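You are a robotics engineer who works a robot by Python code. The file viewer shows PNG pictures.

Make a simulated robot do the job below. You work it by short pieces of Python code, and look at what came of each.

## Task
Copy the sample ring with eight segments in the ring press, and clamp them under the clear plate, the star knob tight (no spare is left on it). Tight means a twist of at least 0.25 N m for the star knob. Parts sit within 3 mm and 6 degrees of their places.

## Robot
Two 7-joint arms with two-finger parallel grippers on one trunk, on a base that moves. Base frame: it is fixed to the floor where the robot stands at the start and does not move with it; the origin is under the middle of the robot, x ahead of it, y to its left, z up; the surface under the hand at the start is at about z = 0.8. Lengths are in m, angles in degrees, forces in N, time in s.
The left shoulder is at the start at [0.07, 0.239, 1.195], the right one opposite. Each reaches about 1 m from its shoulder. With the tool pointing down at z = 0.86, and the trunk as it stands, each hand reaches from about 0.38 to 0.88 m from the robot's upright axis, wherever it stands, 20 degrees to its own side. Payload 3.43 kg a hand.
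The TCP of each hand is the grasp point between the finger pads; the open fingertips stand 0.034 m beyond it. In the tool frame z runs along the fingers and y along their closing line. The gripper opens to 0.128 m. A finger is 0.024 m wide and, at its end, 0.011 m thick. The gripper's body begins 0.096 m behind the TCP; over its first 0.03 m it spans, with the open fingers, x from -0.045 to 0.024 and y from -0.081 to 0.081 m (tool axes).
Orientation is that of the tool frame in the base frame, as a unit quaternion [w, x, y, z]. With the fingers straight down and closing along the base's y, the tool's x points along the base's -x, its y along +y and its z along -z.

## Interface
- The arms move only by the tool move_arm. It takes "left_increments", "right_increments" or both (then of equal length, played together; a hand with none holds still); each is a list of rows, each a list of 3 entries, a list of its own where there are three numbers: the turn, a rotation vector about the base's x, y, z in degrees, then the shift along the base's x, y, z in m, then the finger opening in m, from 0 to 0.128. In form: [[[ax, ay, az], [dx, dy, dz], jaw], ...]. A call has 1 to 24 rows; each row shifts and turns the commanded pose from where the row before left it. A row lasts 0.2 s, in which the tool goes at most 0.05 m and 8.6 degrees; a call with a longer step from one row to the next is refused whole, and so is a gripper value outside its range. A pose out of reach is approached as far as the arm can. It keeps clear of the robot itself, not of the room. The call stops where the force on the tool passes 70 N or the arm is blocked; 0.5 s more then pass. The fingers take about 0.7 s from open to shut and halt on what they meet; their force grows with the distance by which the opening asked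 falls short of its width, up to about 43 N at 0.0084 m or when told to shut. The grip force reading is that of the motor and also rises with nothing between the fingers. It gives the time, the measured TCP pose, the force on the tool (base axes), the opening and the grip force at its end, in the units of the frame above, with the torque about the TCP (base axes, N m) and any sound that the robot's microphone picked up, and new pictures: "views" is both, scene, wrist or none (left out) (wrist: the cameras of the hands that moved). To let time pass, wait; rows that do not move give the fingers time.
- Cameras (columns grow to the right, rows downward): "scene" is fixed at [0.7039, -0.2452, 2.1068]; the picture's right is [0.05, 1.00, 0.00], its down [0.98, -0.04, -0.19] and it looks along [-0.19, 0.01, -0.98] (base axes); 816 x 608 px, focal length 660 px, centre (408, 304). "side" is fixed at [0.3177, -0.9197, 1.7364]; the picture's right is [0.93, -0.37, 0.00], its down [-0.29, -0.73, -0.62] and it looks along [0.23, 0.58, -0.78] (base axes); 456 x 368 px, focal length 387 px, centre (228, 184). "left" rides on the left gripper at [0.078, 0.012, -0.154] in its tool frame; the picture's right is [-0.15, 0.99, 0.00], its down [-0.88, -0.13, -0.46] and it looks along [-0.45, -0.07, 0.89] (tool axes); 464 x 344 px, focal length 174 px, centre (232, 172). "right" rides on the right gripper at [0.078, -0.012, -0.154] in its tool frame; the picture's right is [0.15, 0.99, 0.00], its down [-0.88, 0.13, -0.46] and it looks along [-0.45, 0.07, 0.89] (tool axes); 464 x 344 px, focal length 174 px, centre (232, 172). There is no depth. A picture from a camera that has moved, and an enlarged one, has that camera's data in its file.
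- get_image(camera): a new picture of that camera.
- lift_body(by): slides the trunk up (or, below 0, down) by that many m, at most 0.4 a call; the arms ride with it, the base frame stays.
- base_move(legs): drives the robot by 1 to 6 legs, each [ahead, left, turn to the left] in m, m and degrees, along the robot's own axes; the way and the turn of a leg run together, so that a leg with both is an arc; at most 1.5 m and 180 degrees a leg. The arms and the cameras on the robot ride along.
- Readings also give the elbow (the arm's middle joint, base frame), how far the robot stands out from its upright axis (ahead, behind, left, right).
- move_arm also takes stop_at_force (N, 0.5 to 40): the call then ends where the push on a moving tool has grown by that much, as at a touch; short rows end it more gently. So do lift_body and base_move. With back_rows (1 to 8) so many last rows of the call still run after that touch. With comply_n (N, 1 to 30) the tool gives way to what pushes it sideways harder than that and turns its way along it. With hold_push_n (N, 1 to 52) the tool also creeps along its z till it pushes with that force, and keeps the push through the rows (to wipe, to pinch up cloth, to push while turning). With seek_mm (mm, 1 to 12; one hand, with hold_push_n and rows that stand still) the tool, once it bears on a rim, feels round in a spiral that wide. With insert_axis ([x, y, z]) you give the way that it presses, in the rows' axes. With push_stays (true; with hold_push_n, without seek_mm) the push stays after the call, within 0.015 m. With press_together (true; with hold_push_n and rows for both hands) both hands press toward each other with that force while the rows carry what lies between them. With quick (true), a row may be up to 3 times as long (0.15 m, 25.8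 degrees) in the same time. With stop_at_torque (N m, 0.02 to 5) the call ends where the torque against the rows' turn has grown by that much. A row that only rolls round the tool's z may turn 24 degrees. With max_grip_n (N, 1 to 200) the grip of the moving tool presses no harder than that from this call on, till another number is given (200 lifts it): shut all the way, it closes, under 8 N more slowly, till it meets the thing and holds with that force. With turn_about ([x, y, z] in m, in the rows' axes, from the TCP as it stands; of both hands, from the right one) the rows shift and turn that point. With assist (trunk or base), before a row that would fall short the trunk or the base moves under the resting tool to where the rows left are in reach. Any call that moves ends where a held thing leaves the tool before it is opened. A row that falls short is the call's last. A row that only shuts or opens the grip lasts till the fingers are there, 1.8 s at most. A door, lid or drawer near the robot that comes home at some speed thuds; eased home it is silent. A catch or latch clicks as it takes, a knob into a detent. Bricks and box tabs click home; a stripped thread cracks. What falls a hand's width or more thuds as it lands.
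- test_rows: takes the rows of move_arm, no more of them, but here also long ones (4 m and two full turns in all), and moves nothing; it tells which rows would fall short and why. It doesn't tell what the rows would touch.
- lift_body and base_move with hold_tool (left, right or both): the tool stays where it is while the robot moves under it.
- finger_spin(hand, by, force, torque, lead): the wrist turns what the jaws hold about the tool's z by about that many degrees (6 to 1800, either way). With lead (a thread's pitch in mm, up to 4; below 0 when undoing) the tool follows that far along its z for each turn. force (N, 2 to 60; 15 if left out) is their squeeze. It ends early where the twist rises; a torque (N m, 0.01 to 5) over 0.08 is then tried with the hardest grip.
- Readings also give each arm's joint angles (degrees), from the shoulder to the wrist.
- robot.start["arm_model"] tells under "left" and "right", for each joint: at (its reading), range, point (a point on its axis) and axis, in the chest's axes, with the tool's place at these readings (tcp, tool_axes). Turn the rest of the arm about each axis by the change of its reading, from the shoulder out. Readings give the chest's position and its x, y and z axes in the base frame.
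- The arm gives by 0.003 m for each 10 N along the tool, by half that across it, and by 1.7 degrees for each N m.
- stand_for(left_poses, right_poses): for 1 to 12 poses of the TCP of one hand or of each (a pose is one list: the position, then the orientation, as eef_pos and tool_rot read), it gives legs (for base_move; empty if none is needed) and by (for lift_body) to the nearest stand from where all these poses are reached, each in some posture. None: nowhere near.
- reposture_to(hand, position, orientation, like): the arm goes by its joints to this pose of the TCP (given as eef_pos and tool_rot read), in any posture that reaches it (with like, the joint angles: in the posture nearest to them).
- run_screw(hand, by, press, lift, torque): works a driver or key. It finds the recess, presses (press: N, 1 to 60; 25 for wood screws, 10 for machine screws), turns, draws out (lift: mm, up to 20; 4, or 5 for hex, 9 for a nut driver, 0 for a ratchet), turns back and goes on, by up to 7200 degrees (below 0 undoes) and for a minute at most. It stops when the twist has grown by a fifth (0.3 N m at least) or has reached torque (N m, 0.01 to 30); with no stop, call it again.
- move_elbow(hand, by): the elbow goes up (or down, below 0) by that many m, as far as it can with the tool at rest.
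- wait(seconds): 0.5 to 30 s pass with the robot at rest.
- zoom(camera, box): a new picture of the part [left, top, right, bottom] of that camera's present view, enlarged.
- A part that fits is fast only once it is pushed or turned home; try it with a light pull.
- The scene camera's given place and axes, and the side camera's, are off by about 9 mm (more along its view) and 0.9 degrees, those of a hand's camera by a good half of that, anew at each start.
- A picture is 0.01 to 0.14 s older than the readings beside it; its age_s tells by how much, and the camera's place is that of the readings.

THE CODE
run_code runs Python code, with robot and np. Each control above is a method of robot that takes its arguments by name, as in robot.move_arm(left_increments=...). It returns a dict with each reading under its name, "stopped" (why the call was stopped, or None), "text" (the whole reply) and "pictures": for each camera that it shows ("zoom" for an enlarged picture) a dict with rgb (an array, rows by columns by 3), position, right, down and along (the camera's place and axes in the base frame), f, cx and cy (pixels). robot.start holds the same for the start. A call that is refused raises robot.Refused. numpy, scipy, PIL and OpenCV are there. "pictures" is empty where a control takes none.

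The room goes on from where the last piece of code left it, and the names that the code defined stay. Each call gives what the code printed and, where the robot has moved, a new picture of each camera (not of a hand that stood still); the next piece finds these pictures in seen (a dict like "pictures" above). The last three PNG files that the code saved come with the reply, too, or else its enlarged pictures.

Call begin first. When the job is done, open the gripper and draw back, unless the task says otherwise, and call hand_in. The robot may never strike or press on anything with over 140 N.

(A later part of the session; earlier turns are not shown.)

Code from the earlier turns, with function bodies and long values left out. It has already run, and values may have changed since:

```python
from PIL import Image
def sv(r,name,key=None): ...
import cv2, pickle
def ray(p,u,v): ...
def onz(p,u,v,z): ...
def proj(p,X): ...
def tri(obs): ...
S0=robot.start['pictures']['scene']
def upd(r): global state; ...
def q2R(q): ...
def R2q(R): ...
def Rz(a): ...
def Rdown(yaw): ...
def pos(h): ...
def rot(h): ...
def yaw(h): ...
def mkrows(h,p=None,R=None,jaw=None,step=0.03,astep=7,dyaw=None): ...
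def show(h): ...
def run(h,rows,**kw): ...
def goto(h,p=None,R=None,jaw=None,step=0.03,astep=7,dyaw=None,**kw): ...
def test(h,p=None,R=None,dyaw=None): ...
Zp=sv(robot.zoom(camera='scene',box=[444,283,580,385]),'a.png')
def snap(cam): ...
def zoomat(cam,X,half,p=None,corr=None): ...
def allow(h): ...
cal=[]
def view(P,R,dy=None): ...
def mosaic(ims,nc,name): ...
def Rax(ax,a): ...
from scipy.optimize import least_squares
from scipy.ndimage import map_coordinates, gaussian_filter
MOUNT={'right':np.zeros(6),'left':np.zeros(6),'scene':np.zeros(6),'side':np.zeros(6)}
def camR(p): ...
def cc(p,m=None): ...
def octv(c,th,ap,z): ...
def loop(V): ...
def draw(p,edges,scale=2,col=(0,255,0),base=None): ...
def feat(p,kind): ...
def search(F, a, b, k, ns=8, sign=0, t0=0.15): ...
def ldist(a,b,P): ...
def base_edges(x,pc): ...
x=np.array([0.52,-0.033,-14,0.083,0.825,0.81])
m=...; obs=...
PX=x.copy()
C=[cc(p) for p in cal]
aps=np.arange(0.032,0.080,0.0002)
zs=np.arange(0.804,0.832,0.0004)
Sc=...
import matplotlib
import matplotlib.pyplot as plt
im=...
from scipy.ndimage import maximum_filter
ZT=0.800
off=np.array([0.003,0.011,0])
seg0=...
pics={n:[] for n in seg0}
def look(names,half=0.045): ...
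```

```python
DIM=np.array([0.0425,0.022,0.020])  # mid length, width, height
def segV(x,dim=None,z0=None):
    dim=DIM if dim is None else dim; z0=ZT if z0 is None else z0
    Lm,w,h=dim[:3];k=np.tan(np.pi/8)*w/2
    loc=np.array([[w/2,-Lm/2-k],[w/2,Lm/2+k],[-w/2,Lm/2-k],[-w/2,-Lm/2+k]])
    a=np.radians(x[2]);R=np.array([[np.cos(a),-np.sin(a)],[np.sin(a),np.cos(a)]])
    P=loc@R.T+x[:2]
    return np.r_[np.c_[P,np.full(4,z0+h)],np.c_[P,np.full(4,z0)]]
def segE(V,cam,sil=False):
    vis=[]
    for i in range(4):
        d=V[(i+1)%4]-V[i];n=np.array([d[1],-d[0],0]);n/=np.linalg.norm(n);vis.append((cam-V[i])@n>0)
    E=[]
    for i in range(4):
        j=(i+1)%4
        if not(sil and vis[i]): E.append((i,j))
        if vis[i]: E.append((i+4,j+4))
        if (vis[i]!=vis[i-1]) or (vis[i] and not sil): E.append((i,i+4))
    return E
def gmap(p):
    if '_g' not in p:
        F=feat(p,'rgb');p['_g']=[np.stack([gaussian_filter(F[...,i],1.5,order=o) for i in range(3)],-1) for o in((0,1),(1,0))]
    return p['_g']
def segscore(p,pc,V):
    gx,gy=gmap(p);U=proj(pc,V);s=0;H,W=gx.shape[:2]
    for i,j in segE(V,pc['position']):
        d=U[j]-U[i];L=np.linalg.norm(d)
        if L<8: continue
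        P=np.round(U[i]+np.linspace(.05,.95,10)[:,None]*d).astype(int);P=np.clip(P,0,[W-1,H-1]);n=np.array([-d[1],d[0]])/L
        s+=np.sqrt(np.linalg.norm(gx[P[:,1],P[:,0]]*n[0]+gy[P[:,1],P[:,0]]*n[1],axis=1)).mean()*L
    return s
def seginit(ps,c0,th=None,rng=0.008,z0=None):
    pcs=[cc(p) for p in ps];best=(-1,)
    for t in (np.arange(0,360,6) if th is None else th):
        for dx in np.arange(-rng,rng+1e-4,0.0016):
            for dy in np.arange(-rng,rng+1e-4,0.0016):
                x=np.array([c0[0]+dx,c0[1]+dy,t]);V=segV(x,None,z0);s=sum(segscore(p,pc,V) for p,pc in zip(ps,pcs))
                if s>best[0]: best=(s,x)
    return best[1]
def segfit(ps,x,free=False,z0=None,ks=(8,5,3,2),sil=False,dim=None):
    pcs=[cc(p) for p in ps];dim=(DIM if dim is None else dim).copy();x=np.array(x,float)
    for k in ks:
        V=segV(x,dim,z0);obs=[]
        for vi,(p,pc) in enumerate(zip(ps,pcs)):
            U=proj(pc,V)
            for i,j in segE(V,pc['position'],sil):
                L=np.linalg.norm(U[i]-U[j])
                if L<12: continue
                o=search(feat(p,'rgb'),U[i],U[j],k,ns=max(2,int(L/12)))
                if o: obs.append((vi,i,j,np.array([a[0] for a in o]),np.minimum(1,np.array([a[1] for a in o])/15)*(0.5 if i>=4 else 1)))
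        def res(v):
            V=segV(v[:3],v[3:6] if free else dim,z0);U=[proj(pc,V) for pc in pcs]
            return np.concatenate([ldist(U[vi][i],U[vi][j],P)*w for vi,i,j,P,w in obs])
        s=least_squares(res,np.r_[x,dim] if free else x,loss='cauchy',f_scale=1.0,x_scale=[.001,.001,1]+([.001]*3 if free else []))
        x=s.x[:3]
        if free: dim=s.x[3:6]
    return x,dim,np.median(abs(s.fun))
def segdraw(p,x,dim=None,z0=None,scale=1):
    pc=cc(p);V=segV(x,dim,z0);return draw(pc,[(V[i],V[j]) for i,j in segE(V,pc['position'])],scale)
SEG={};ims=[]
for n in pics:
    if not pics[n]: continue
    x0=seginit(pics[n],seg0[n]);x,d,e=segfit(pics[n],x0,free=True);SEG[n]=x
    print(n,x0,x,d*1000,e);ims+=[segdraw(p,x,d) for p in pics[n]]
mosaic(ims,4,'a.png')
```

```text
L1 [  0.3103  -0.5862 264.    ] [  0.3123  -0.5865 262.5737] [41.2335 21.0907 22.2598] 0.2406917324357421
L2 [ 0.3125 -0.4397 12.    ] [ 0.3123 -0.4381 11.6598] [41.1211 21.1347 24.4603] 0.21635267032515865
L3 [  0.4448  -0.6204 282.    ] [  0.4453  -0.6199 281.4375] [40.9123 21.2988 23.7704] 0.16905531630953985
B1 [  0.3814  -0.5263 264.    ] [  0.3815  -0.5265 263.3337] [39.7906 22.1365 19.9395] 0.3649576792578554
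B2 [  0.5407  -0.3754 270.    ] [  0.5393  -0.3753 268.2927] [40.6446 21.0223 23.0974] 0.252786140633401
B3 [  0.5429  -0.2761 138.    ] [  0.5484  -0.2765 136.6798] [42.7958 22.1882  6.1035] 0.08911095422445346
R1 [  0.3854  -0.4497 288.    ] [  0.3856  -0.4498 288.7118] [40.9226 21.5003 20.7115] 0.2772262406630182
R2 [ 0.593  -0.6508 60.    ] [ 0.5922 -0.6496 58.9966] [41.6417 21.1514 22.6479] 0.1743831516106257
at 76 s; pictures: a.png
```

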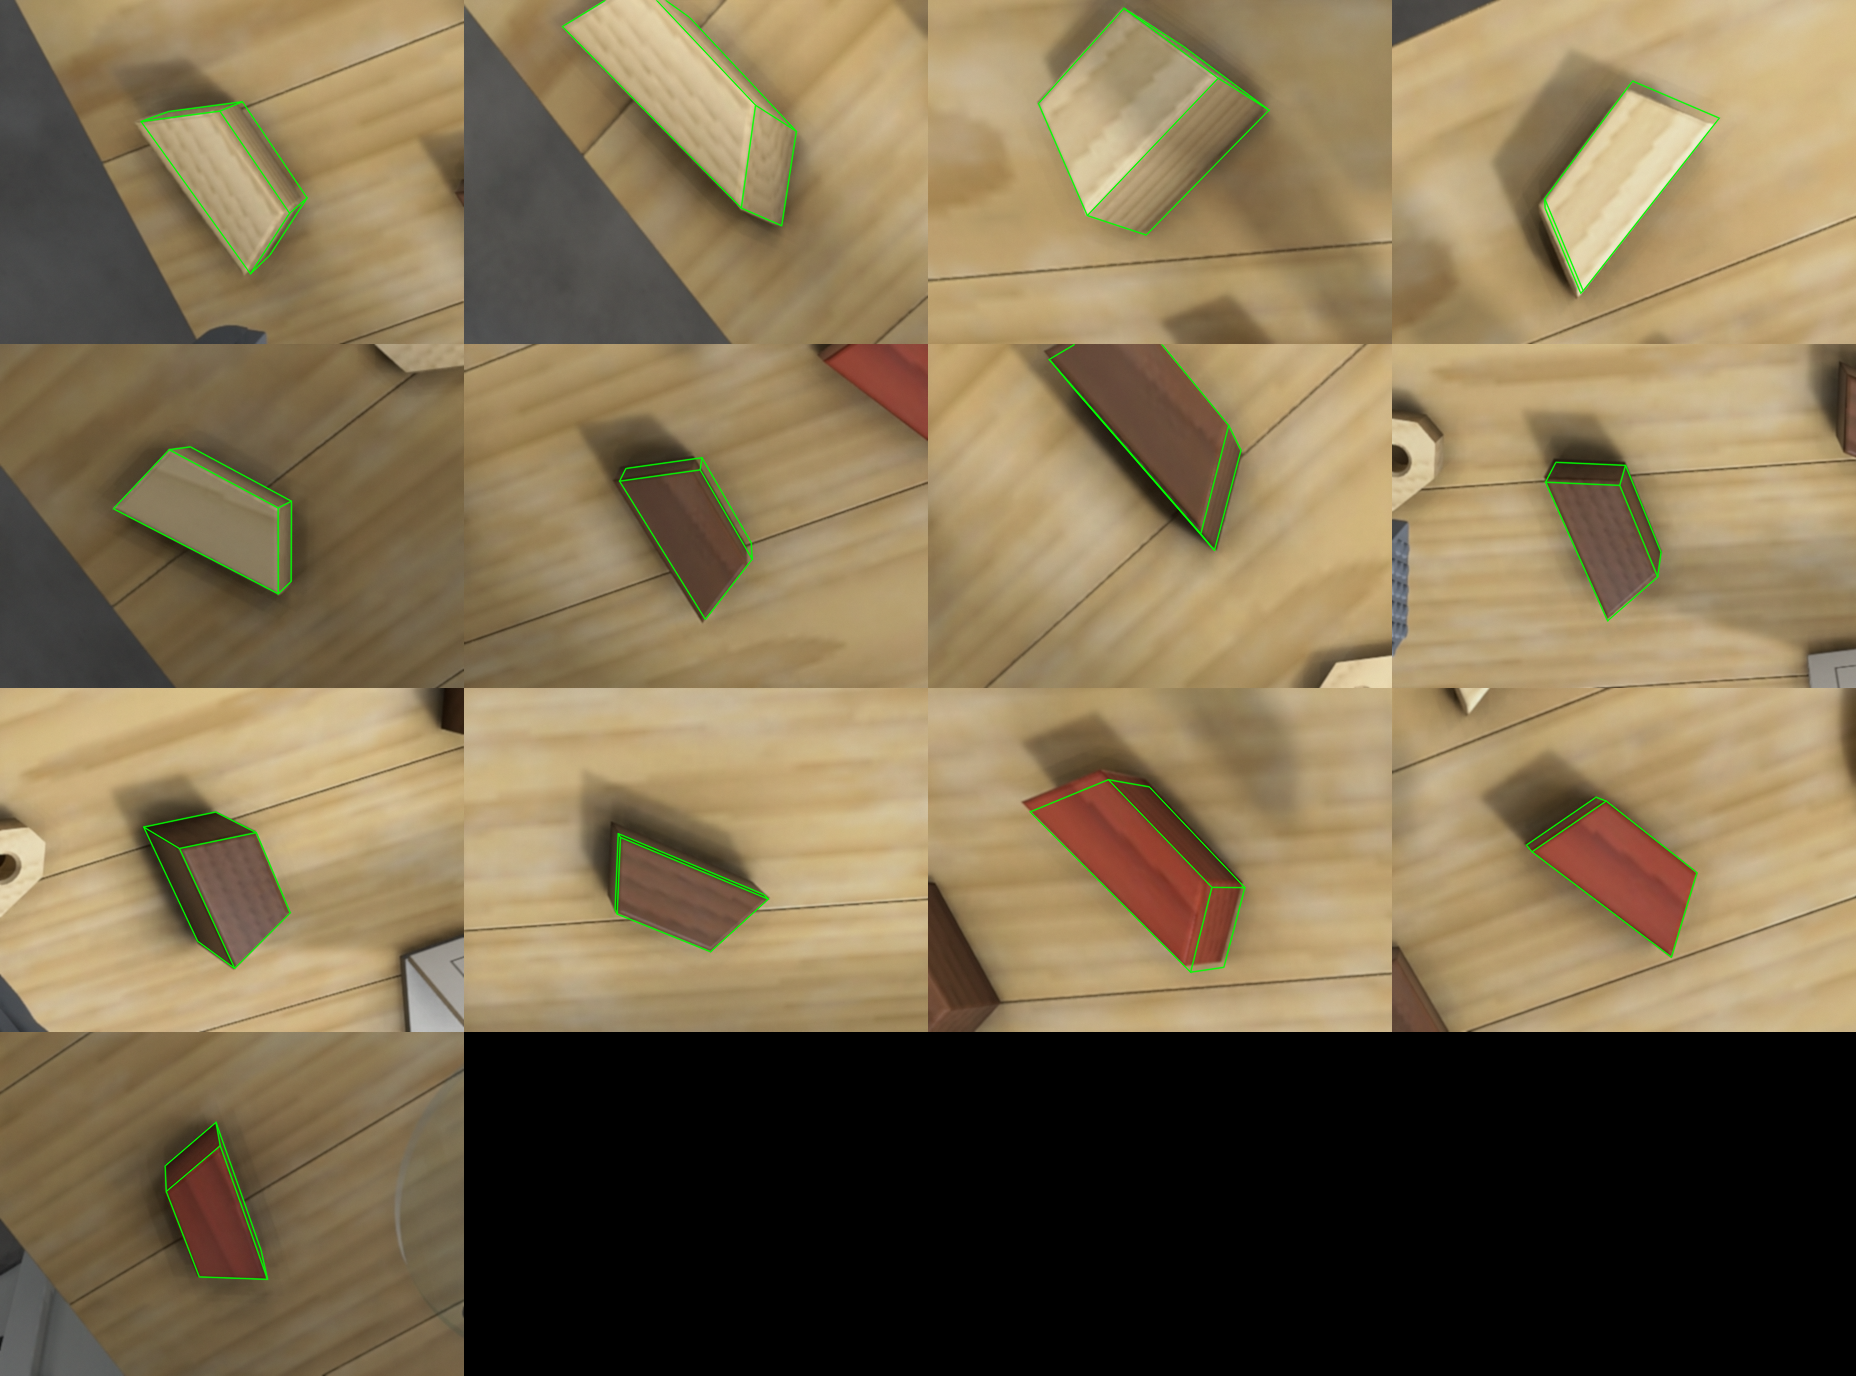

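```python
DIM=np.array([0.0415,0.0213,0.023])
# per-view fits first, to collect edge points
OBS=[]
for n in pics:
    for p in pics[n]:
        x0=seginit([p],SEG[n],th=[SEG[n][2]],rng=0.0064)
        x,_,e=segfit([p],x0); print(n,x,e)
        pc=cc(p);V=segV(x);U=proj(pc,V)
        for i,j in segE(V,pc['position']):
            L=np.linalg.norm(U[i]-U[j])
            if L<12: continue
            o=search(feat(p,'rgb'),U[i],U[j],3,ns=max(2,int(L/12)))
            if o: OBS.append((n,p,i,j,np.array([a[0] for a in o]),np.minimum(1,np.array([a[1] for a in o])/15)*(0.5 if i>=4 else 1)))
names=[n for n in pics if pics[n]]
pobs=obs
allp=[p for n in names for p in pics[n]]
def res(v,parts=False):
    m=v[5:11];pcs=[cc(p,m) for p in cal];T=octv(v[:2],v[2],v[3],v[4]);U=[proj(pc,T) for pc in pcs]
    r1=np.concatenate([ldist(U[vi][i-1],U[vi][i],P) for vi,i,P in pobs])
    dim=v[11:14];zt=v[14];VV={n:segV(v[15+3*k:18+3*k],dim,zt) for k,n in enumerate(names)}
    UU={id(p):proj(cc(p,m),VV[n]) for n in names for p in pics[n]}
    r2=np.concatenate([ldist(UU[id(p)][i],UU[id(p)][j],P)*w*0.6 for n,p,i,j,P,w in OBS])
    if parts: return r1,r2
    return np.r_[r1,r2,m[:3]/0.004*0.5,m[3:]/0.008*0.5]
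v0=np.r_[PX[:5],MOUNT['right'],DIM,ZT,np.concatenate([SEG[n] for n in names])]
s=least_squares(res,v0,loss='soft_l1',x_scale='jac')
v=s.x;print('press',v[:5],'mount',v[5:8]*1e3,np.degrees(v[8:11]),'dim',v[11:14]*1e3,'zt',v[14]);print([np.median(abs(r)) for r in res(v,True)])
for k,n in enumerate(names): print(n,v[15+3*k:18+3*k])
mosaic([draw(cc(p,v[5:11]),[(V[i],V[j]) for V in [segV(v[15+3*k:18+3*k],v[11:14],v[14])] for i,j in segE(V,p['position'])],1) for k,n in enumerate(names) for p in pics[n]],4,'a.png')
```

```text
L1 [  0.3116  -0.5877 262.4309] 0.3698371457801922
L1 [  0.3125  -0.5863 262.3102] 0.5685369704118046
L2 [ 0.3116 -0.4387 11.6871] 0.6361676945461452
L2 [ 0.3126 -0.4396 11.9307] 0.25083977084657816
L3 [  0.4453  -0.6201 281.3706] 0.21535630047171261
B1 [  0.3807  -0.5278 263.4868] 0.1563180040165015
B1 [  0.3814  -0.5268 263.4669] 0.3521513359360056
B2 [  0.5385  -0.3751 268.0753] 0.12077654704859853
B2 [  0.5395  -0.3754 268.4379] 0.28652700305908363
B3 [  0.5432  -0.2781 137.0152] 0.4432860684755728
R1 [  0.3839  -0.4495 288.4576] 0.335236779739931
R1 [  0.3854  -0.4499 288.711 ] 0.39772461860413433
R2 [ 0.5921 -0.6495 59.152 ] 0.1432994595218625
press [  0.5266  -0.0274 -17.1628   0.0818   0.8121] mount [-3.271  -5.4545 -2.3706] [ 0.0334 -0.0014 -0.3448] dim [41.0309 21.3383 22.3343] zt 0.7995709874983561
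[np.float64(0.3793508592704515), np.float64(0.23642611913687187)]
L1 [  0.3126  -0.5882 262.858 ]
L2 [ 0.3126 -0.4404 12.2031]
L3 [  0.4456  -0.6209 281.8053]
B1 [  0.3812  -0.528  263.8952]
B2 [  0.5387  -0.3748 268.8634]
B3 [  0.5433  -0.2779 137.3413]
R1 [  0.3851  -0.4504 288.8762]
R2 [ 0.5924 -0.6494 59.4401]
at 76 s; pictures: a.png
```

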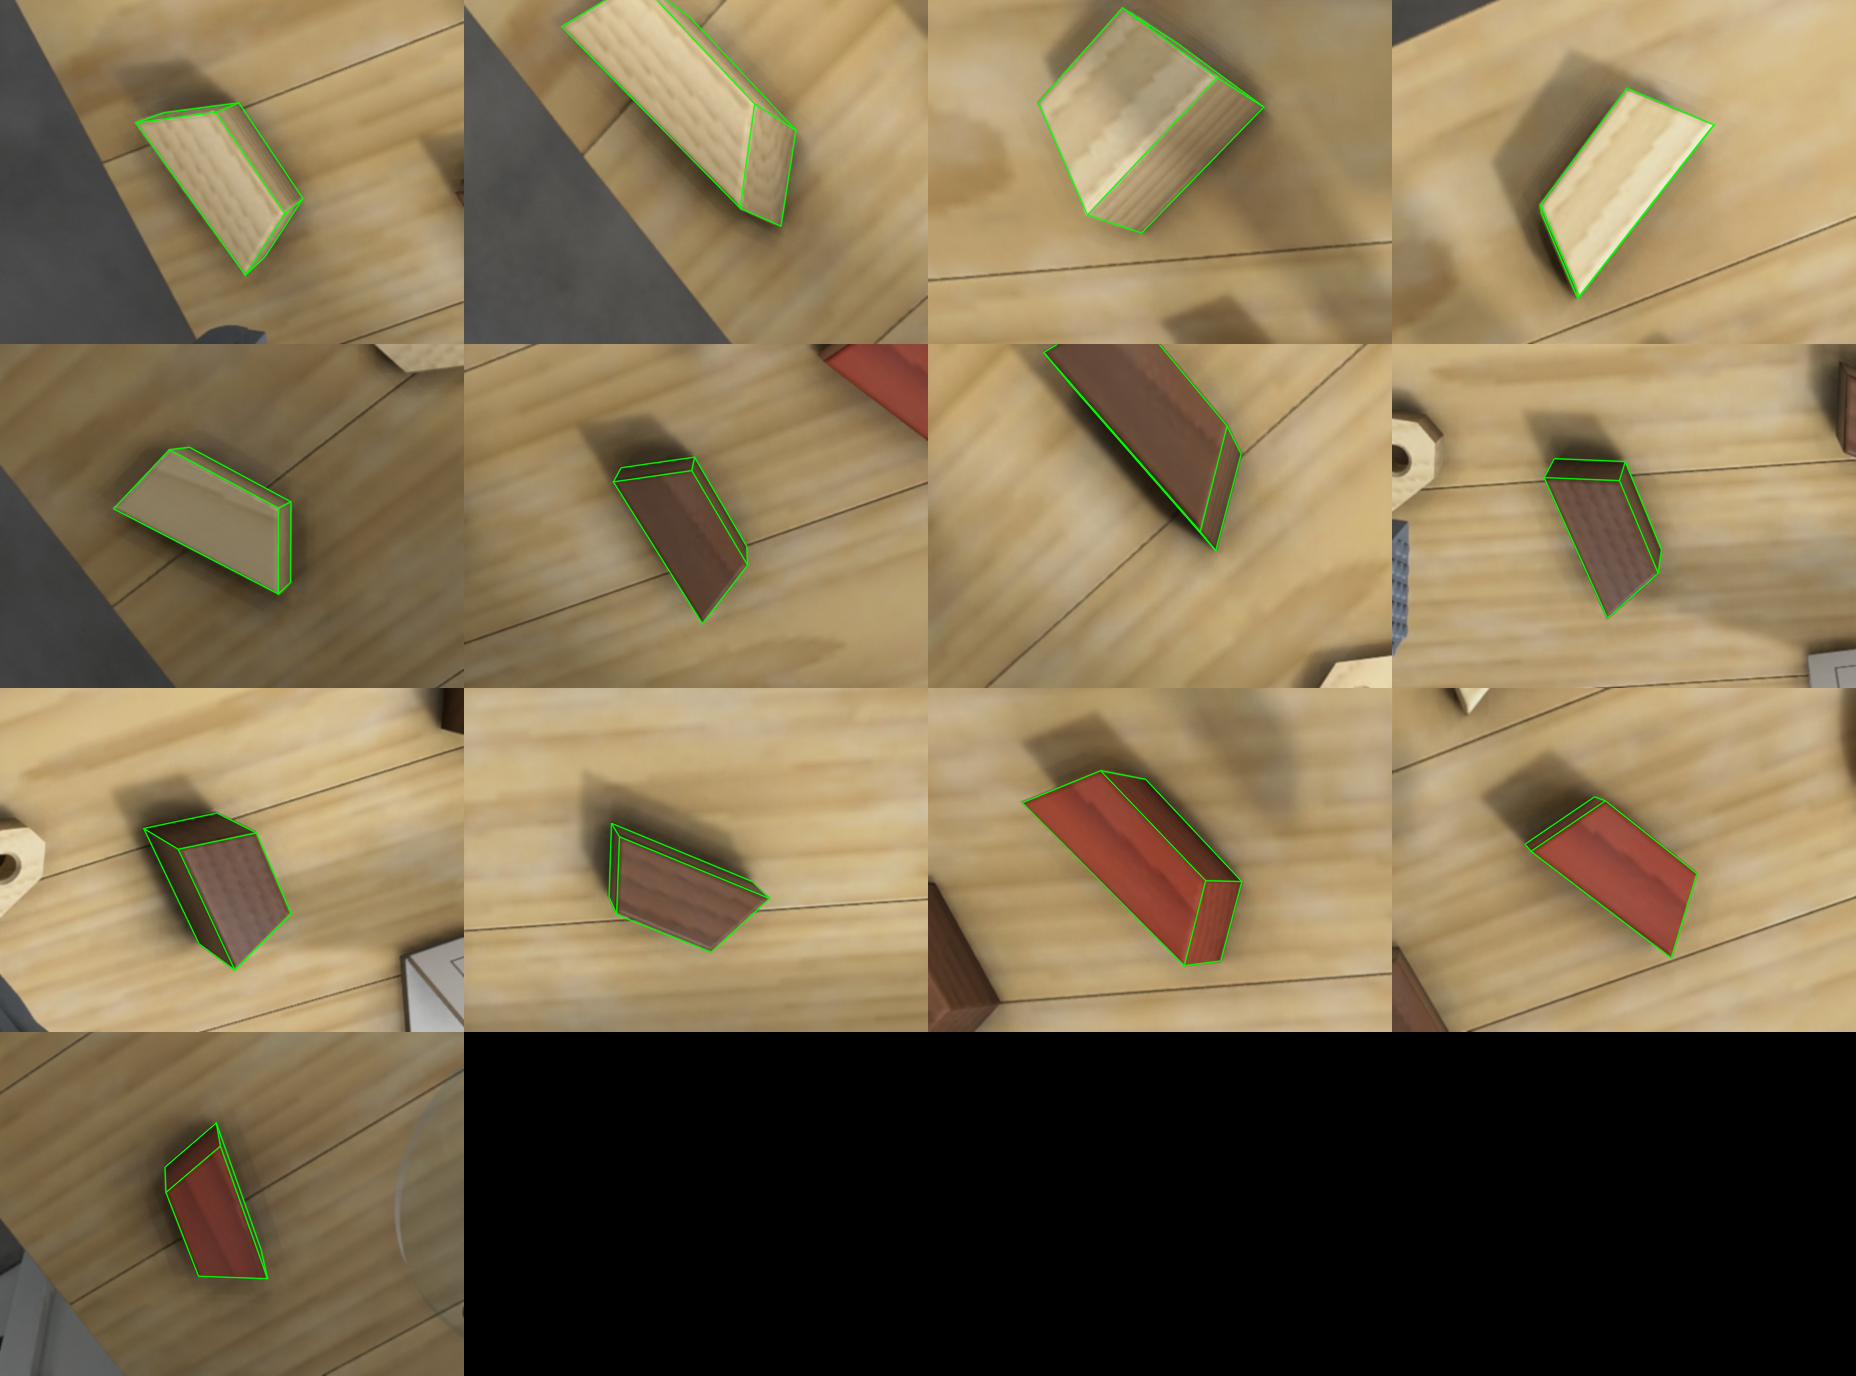

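```python
MOUNT['right']=v[5:11].copy();PX[:5]=v[:5];DIM=v[11:14].copy();ZT=0.7998
for k,n in enumerate(names): SEG[n]=v[15+3*k:18+3*k].copy()
goto('right',[0.32,-0.75,1.12],Rdown(-80));show('right')
sc={};sd={}
ps=snap('scene');pd=snap('side')
for n in names:
    sc[n]=zoomat('scene',np.r_[SEG[n][:2],0.81],0.05,ps); sd[n]=zoomat('side',np.r_[SEG[n][:2],0.81],0.05,pd)
sv(robot.zoom(camera='side',box=[100,250,400,368]),'b.png')
mosaic([cv2.resize(segdraw(sc[n],SEG[n]),(456,340)) for n in names]+[segdraw(sd[n],SEG[n]) for n in names],4,'a.png')
```

```text
right p [ 0.3215 -0.7503  1.12  ] yaw -80.2 z [-0.     0.006 -1.   ] F [-0.7, -0.9, 0.1] M [-0.02, -0.01, -0.01] w 0.1281 gf 0.2 q [87.9, 99.9, -62.3, 89.8, -89.4, 115.7, -109.6] stop None
at 78 s; pictures: scene, right, side, b.png, a.png
```

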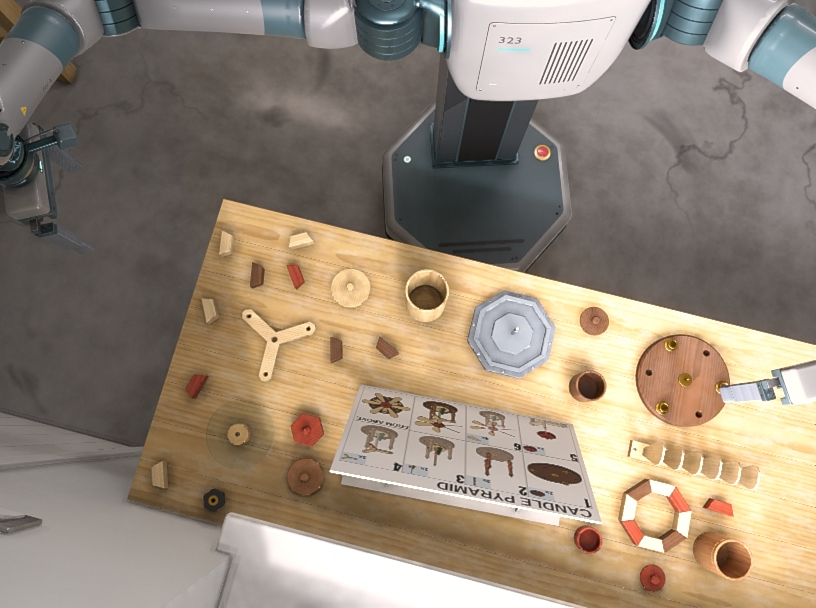

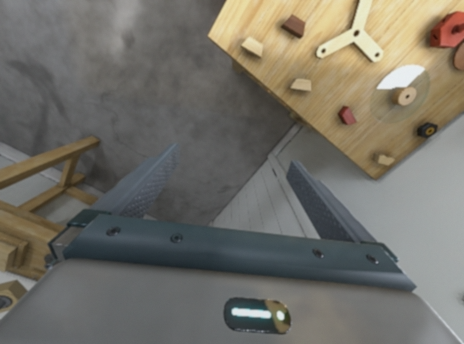

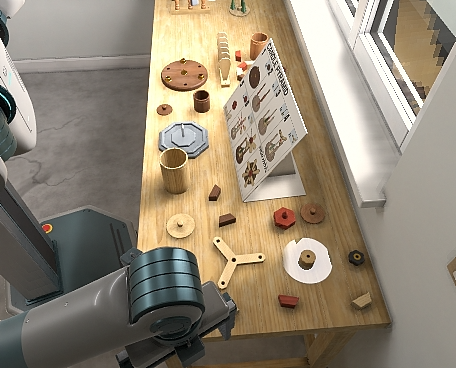

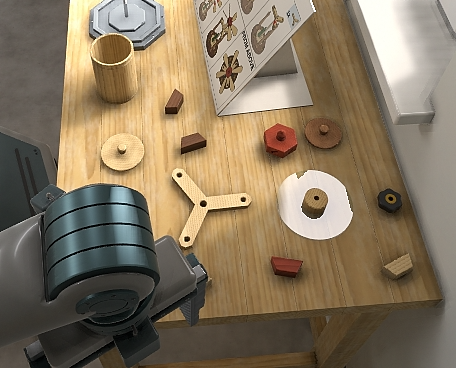

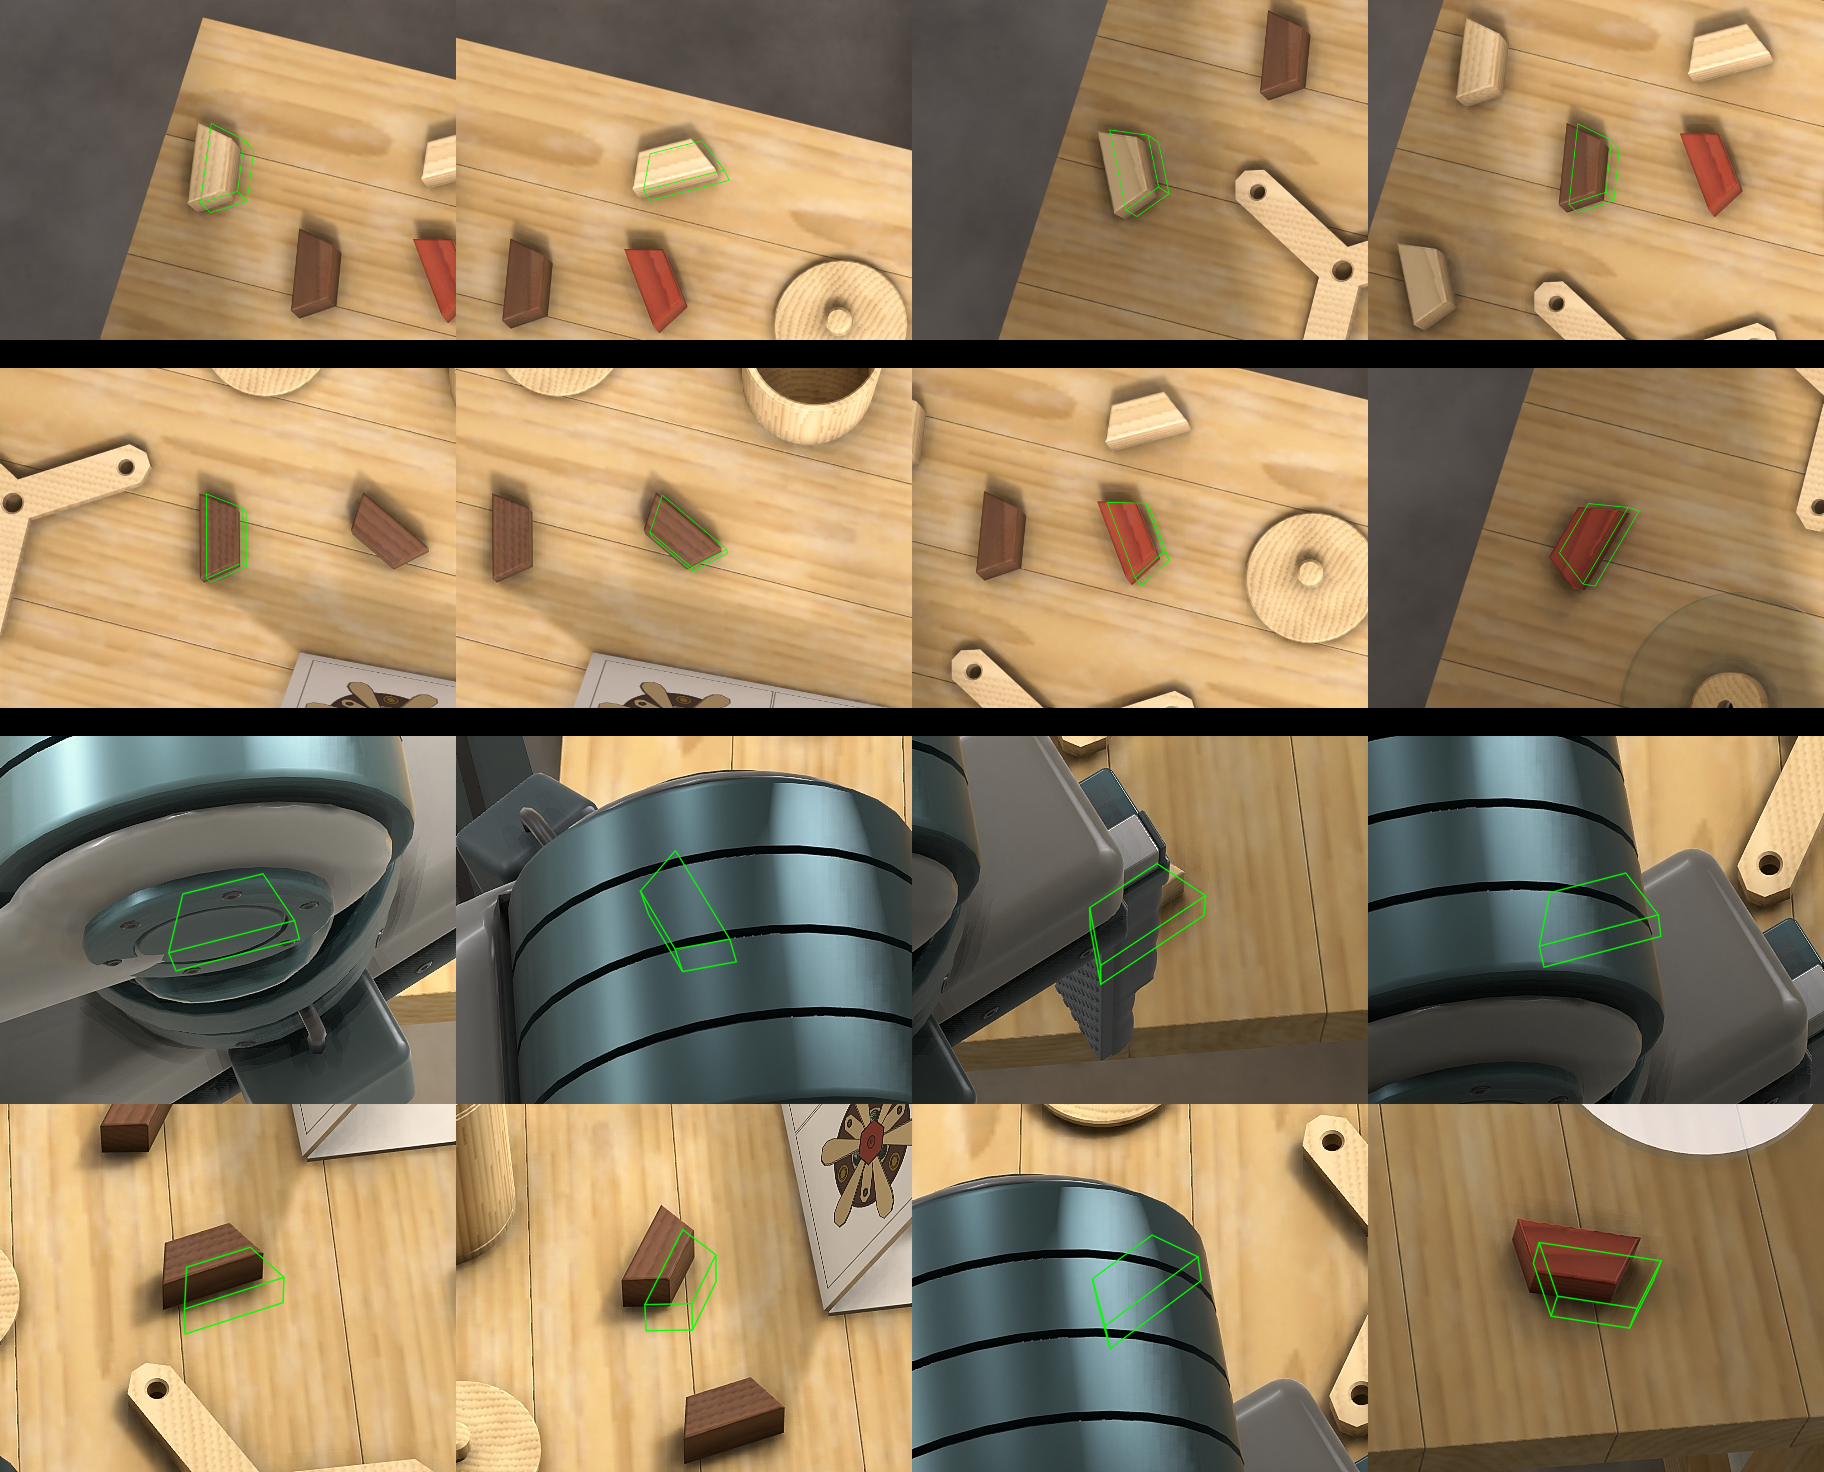

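```python
goto('right',[0.40,-0.60,1.02],Rdown(-60));goto('right',[0.45,-0.30,1.08],Rdown(-30));show('right')
pd=snap('side')
for n in names: sd[n]=zoomat('side',np.r_[SEG[n][:2],0.81],0.05,pd)
Zp['cam']='scene'
def calib_fixed(cam,d,extra,m0):
    m=m0.copy()
    for k in (12,8,5,3,2):
        O=[]
        for n,p in d.items():
            pc=cc(p,m);V=segV(SEG[n]);U=proj(pc,V)
            for i,j in segE(V,pc['position']):
                L=np.linalg.norm(U[i]-U[j])
                if L<14: continue
                o=search(feat(p,'rgb'),U[i],U[j],k,ns=max(2,int(L/12)))
                if o: O.append((p,V[i],V[j],np.array([a[0] for a in o])))
        for p,E in extra:
            pc=cc(p,m)
            for A,B in E:
                o=search(feat(p,'rgb'),proj(pc,A),proj(pc,B),k,ns=8)
                if o: O.append((p,A,B,np.array([a[0] for a in o])))
        def res(m):
            c={}
            for p,_,_,_ in O:
                if id(p) not in c: c[id(p)]=cc(p,m)
            return np.r_[np.concatenate([ldist(proj(c[id(p)],A),proj(c[id(p)],B),P) for p,A,B,P in O]),m[:3]/0.008*2,m[3:]/0.012*2]
        s=least_squares(res,m,loss='cauchy',f_scale=1.5,x_scale='jac');m=s.x
    print(cam,m[:3]*1e3,np.degrees(m[3:]),np.median(abs(s.fun)));return m
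def pnp(cam,pts):
    f=lambda m:np.r_[np.concatenate([proj(cc(p,m),X)-uv for p,X,uv in pts]),m[:3]/0.008*2,m[3:]/0.012*2]
    s=least_squares(f,np.zeros(6),x_scale='jac');print(np.round(s.fun,1));return s.x
pts=[]
for n in names:
    x0=seginit([sc[n]],SEG[n][:2]+[0,-0.004],th=[SEG[n][2]],rng=0.008)
    pts.append((sc[n],np.r_[SEG[n][:2],0.815],proj(cc(sc[n],np.zeros(6)),np.r_[x0[:2],0.815])))
pts.append((Zp,np.r_[PX[:2],0.8777],np.array([440,273])));pts.append((Zp,np.r_[PX[:2],0.820],np.array([410,299])))
m=pnp('scene',pts)
MOUNT['scene']=calib_fixed('scene',sc,[(Zp,loop(octv(PX[:2],PX[2],0.0722,0.8203)))],m)
Zd=zoomat('side',np.r_[PX[:2],0.82],0.1,pd)
mosaic([cv2.resize(segdraw(sc[n],SEG[n]),(456,340)) for n in names]+[segdraw(sd[n],SEG[n]) for n in names]+[Zd],4,'a.png')
Image.fromarray(draw(cc(Zp),loop(octv(PX[:2],PX[2],0.0722,0.8203))+loop(octv(PX[:2],PX[2],PX[3],PX[4]))+loop(octv(PX[:2],PX[2],0.0632,0.818))+loop(octv(PX[:2],PX[2],0.0395,0.818)),1)).save('b.png')
```

```text
right p [ 0.451  -0.2997  1.0822] yaw -29.7 z [-0.     0.006 -1.   ] F [0.8, 0.4, 0.3] M [0.05, 0.02, 0.04] w 0.1281 gf 0.1 q [91.4, 59.7, -69.7, 128.6, -75.6, 105.9, -79.3] stop None
[ -0.5   3.1  -3.2   4.2   2.5   5.1   2.2 -16.4  -1.1  -0.4   0.   -3.1
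  -1.4   0.3   1.    3.   -0.2   1.3   0.7   2.8  -0.6   1.6   1.    0.6
   0.9   1.5]
scene [-14.1706   4.4343   3.3398] [0.1016 0.8089 0.4484] 0.5674959461697489
at 83 s; pictures: scene, right, side, a.png, b.png
```

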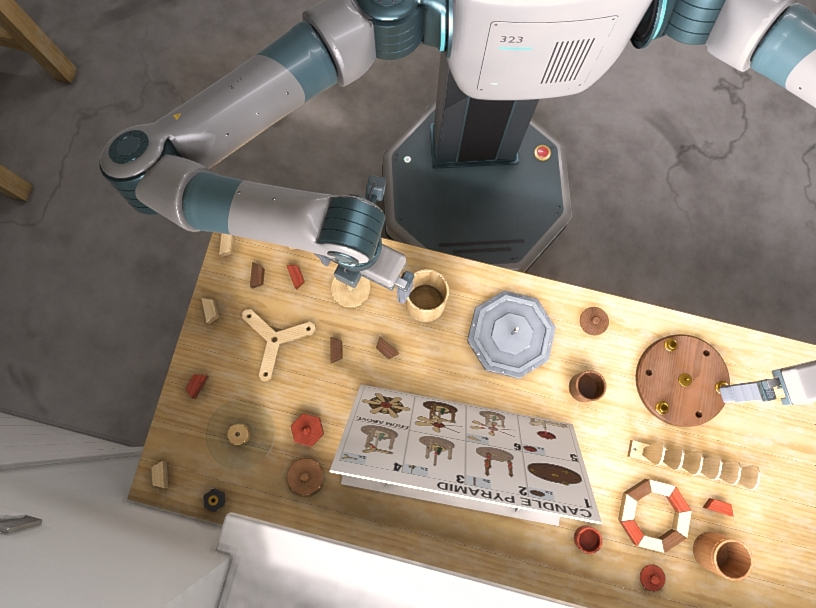

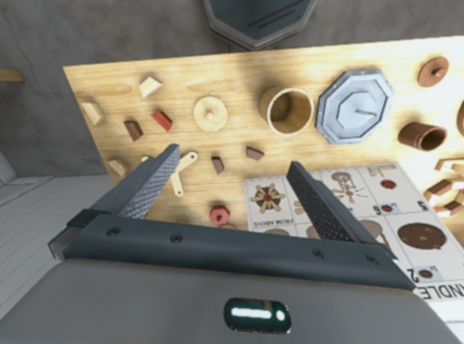

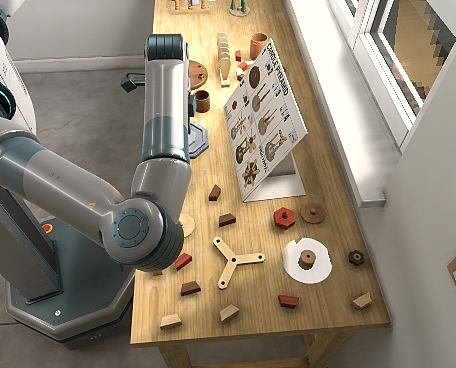

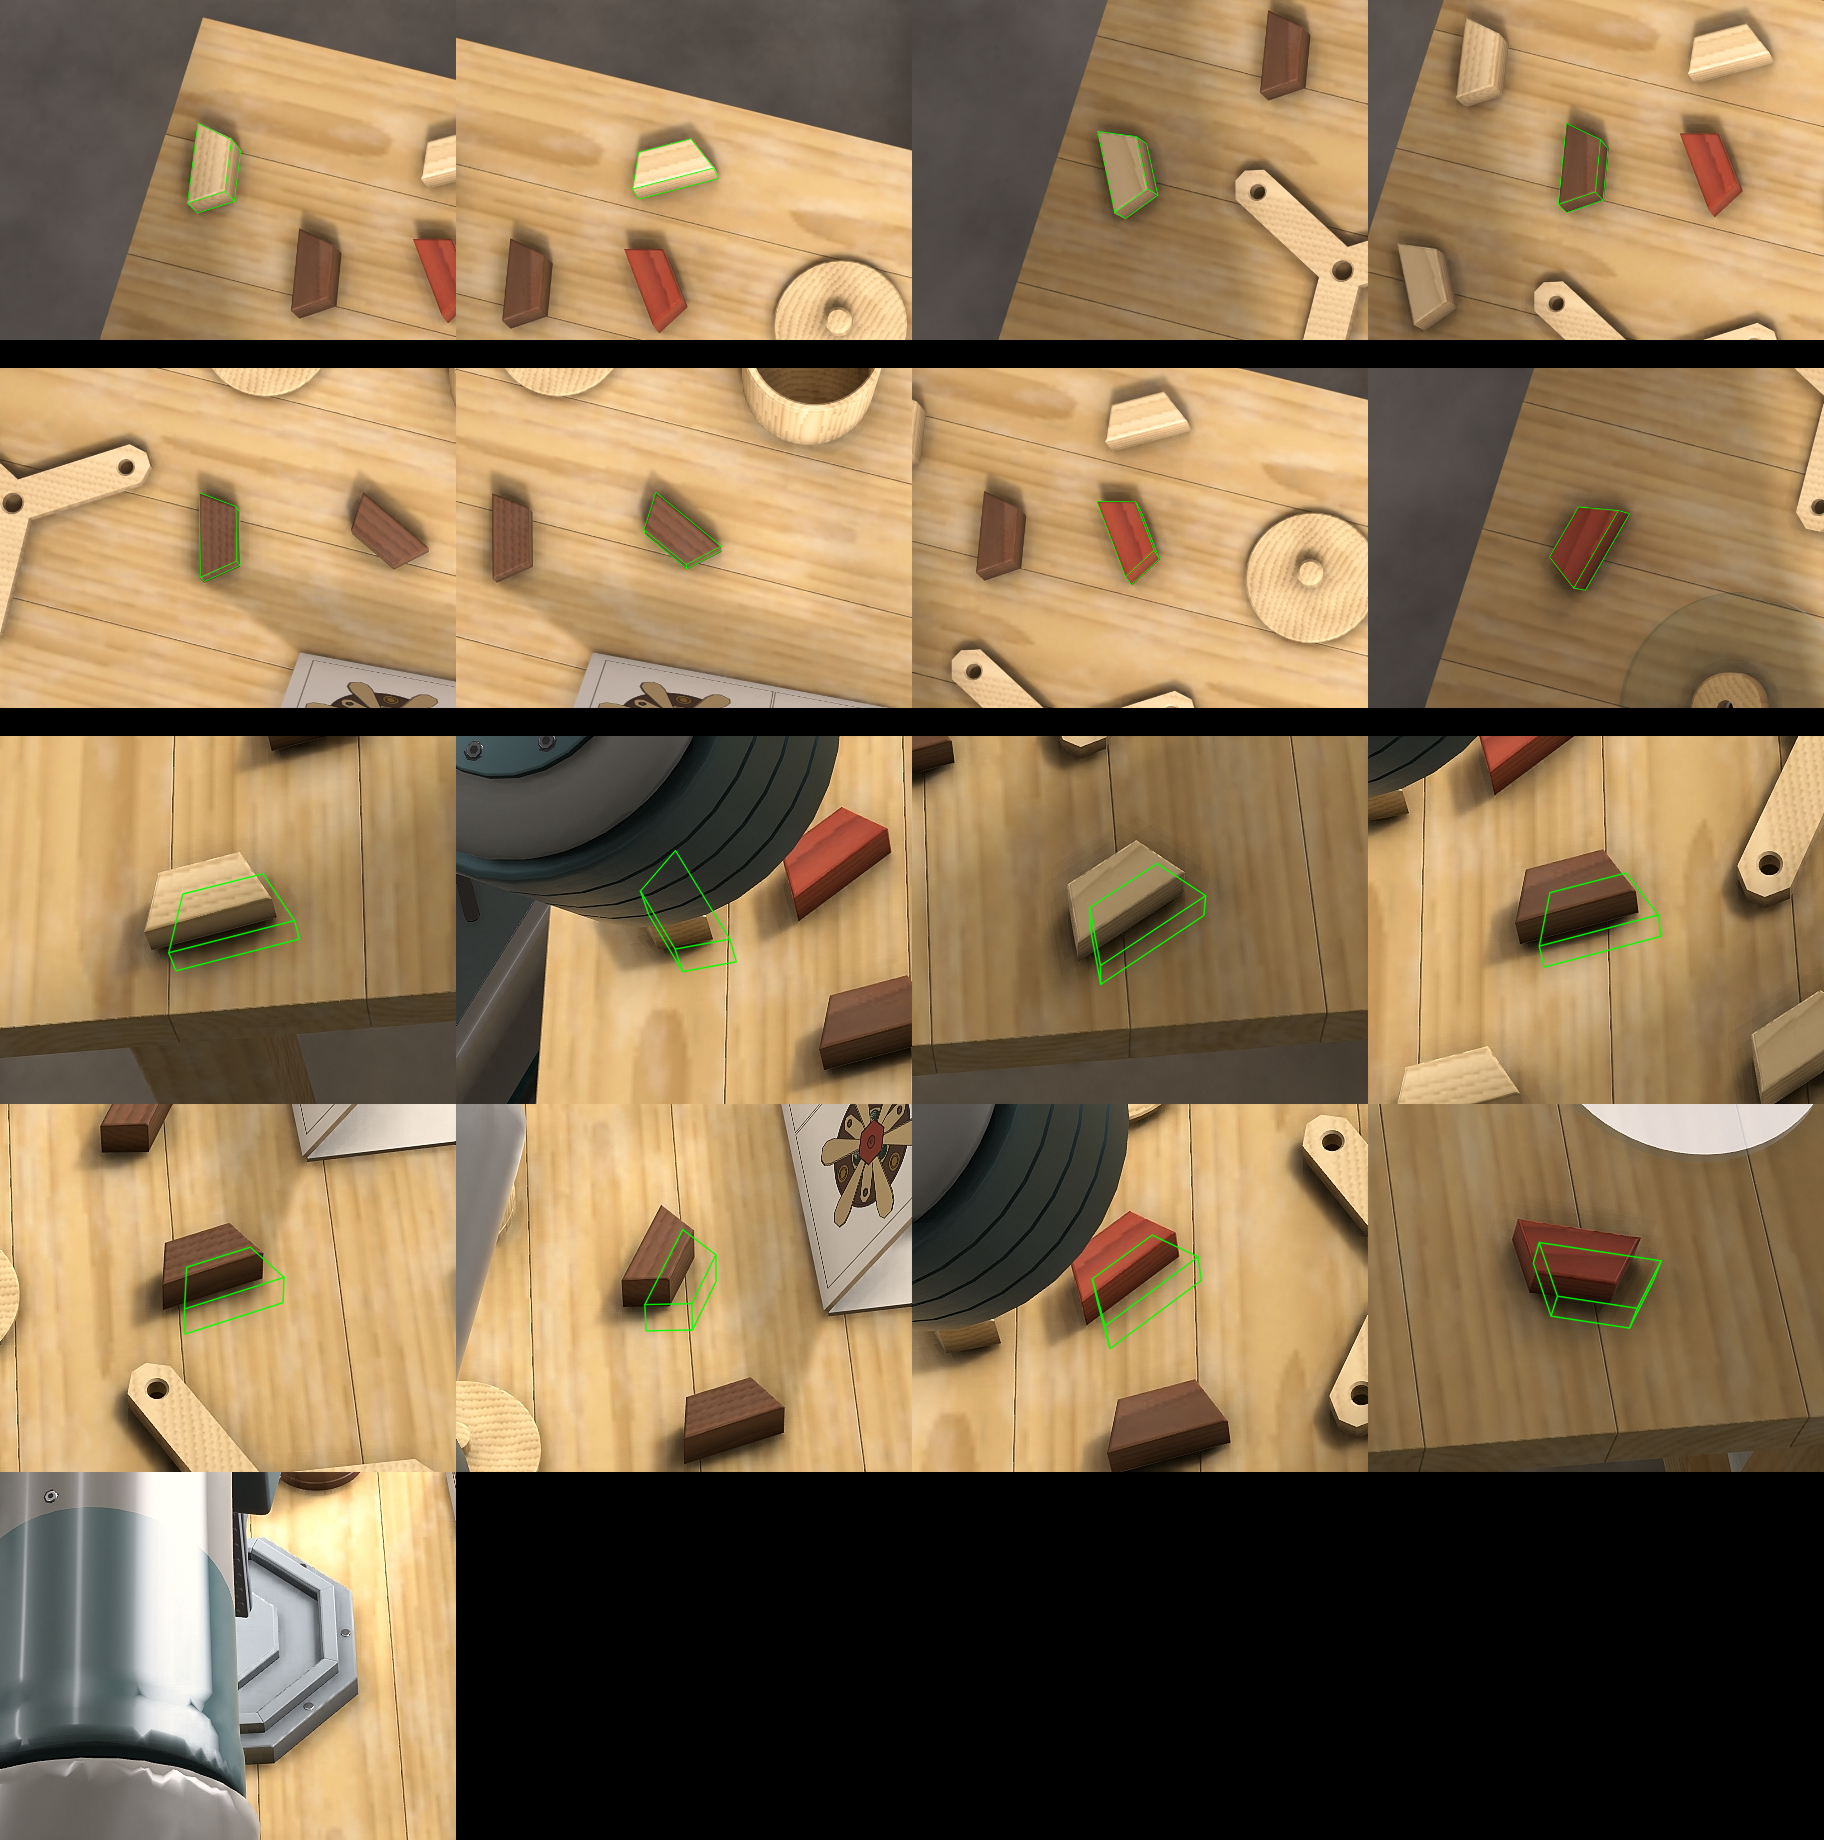

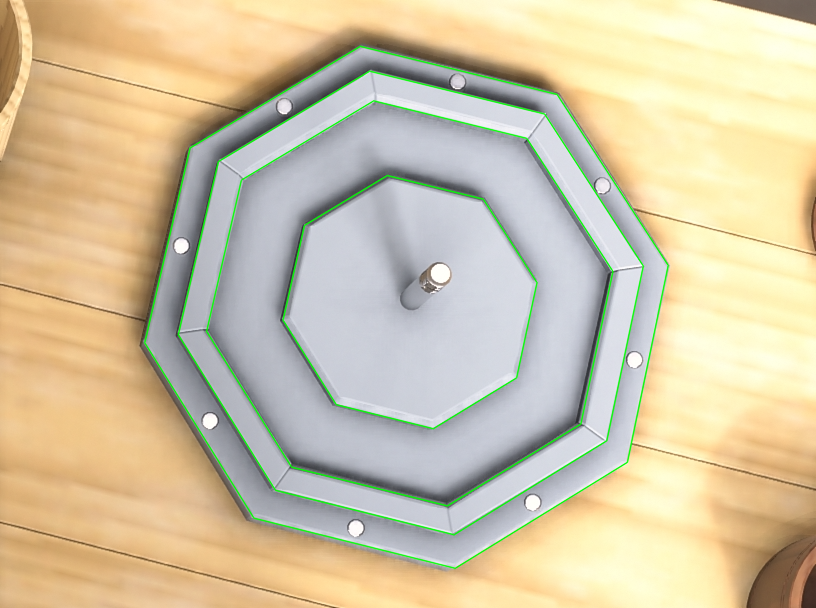

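```python
sdd={n:sd[n] for n in ['L1','L3','B1','B2','B3','R2']}
pts=[(p,np.r_[SEG[n][:2],0.815],proj(cc(p,np.zeros(6)),np.r_[SEG[n][:2],0.815])+[-22.5,-23]) for n,p in sdd.items()]
m=pnp('side',pts)
Eo=loop(octv(PX[:2],PX[2],0.0722,0.8203))
MOUNT['side']=calib_fixed('side',sdd,[(Zd,[Eo[0],Eo[1],Eo[7]])],m)
a=zoomat('side',[0.84,-0.56,0.93],0.13,pd);b=zoomat('scene',[0.80,-0.60,0.85],0.16,ps)
Ak=zoomat('side',[0.815,-0.615,0.81],0.03,pd,lambda p:cc({**p,'cam':'side'}));Ap=zoomat('side',[0.695,-0.57,0.82],0.06,pd,lambda p:cc({**p,'cam':'side'}))
mosaic([a,Ak,Ap,draw(cc(Zd),Eo,1)],2,'a.png');Image.fromarray(b['rgb']).save('b.png')
```

```text
[-0.4  0.5 -0.1 -0.5 -0.3  0.3  0.6  0.4  0.6  0.3 -0.2 -0.9  0.1  0.3
  0.8 -1.5  1.5 -0.1]
side [-3.1102  4.1177  6.8108] [-0.4154  0.7038 -0.0974] 0.5009018655464894
at 83 s; pictures: a.png, b.png
```

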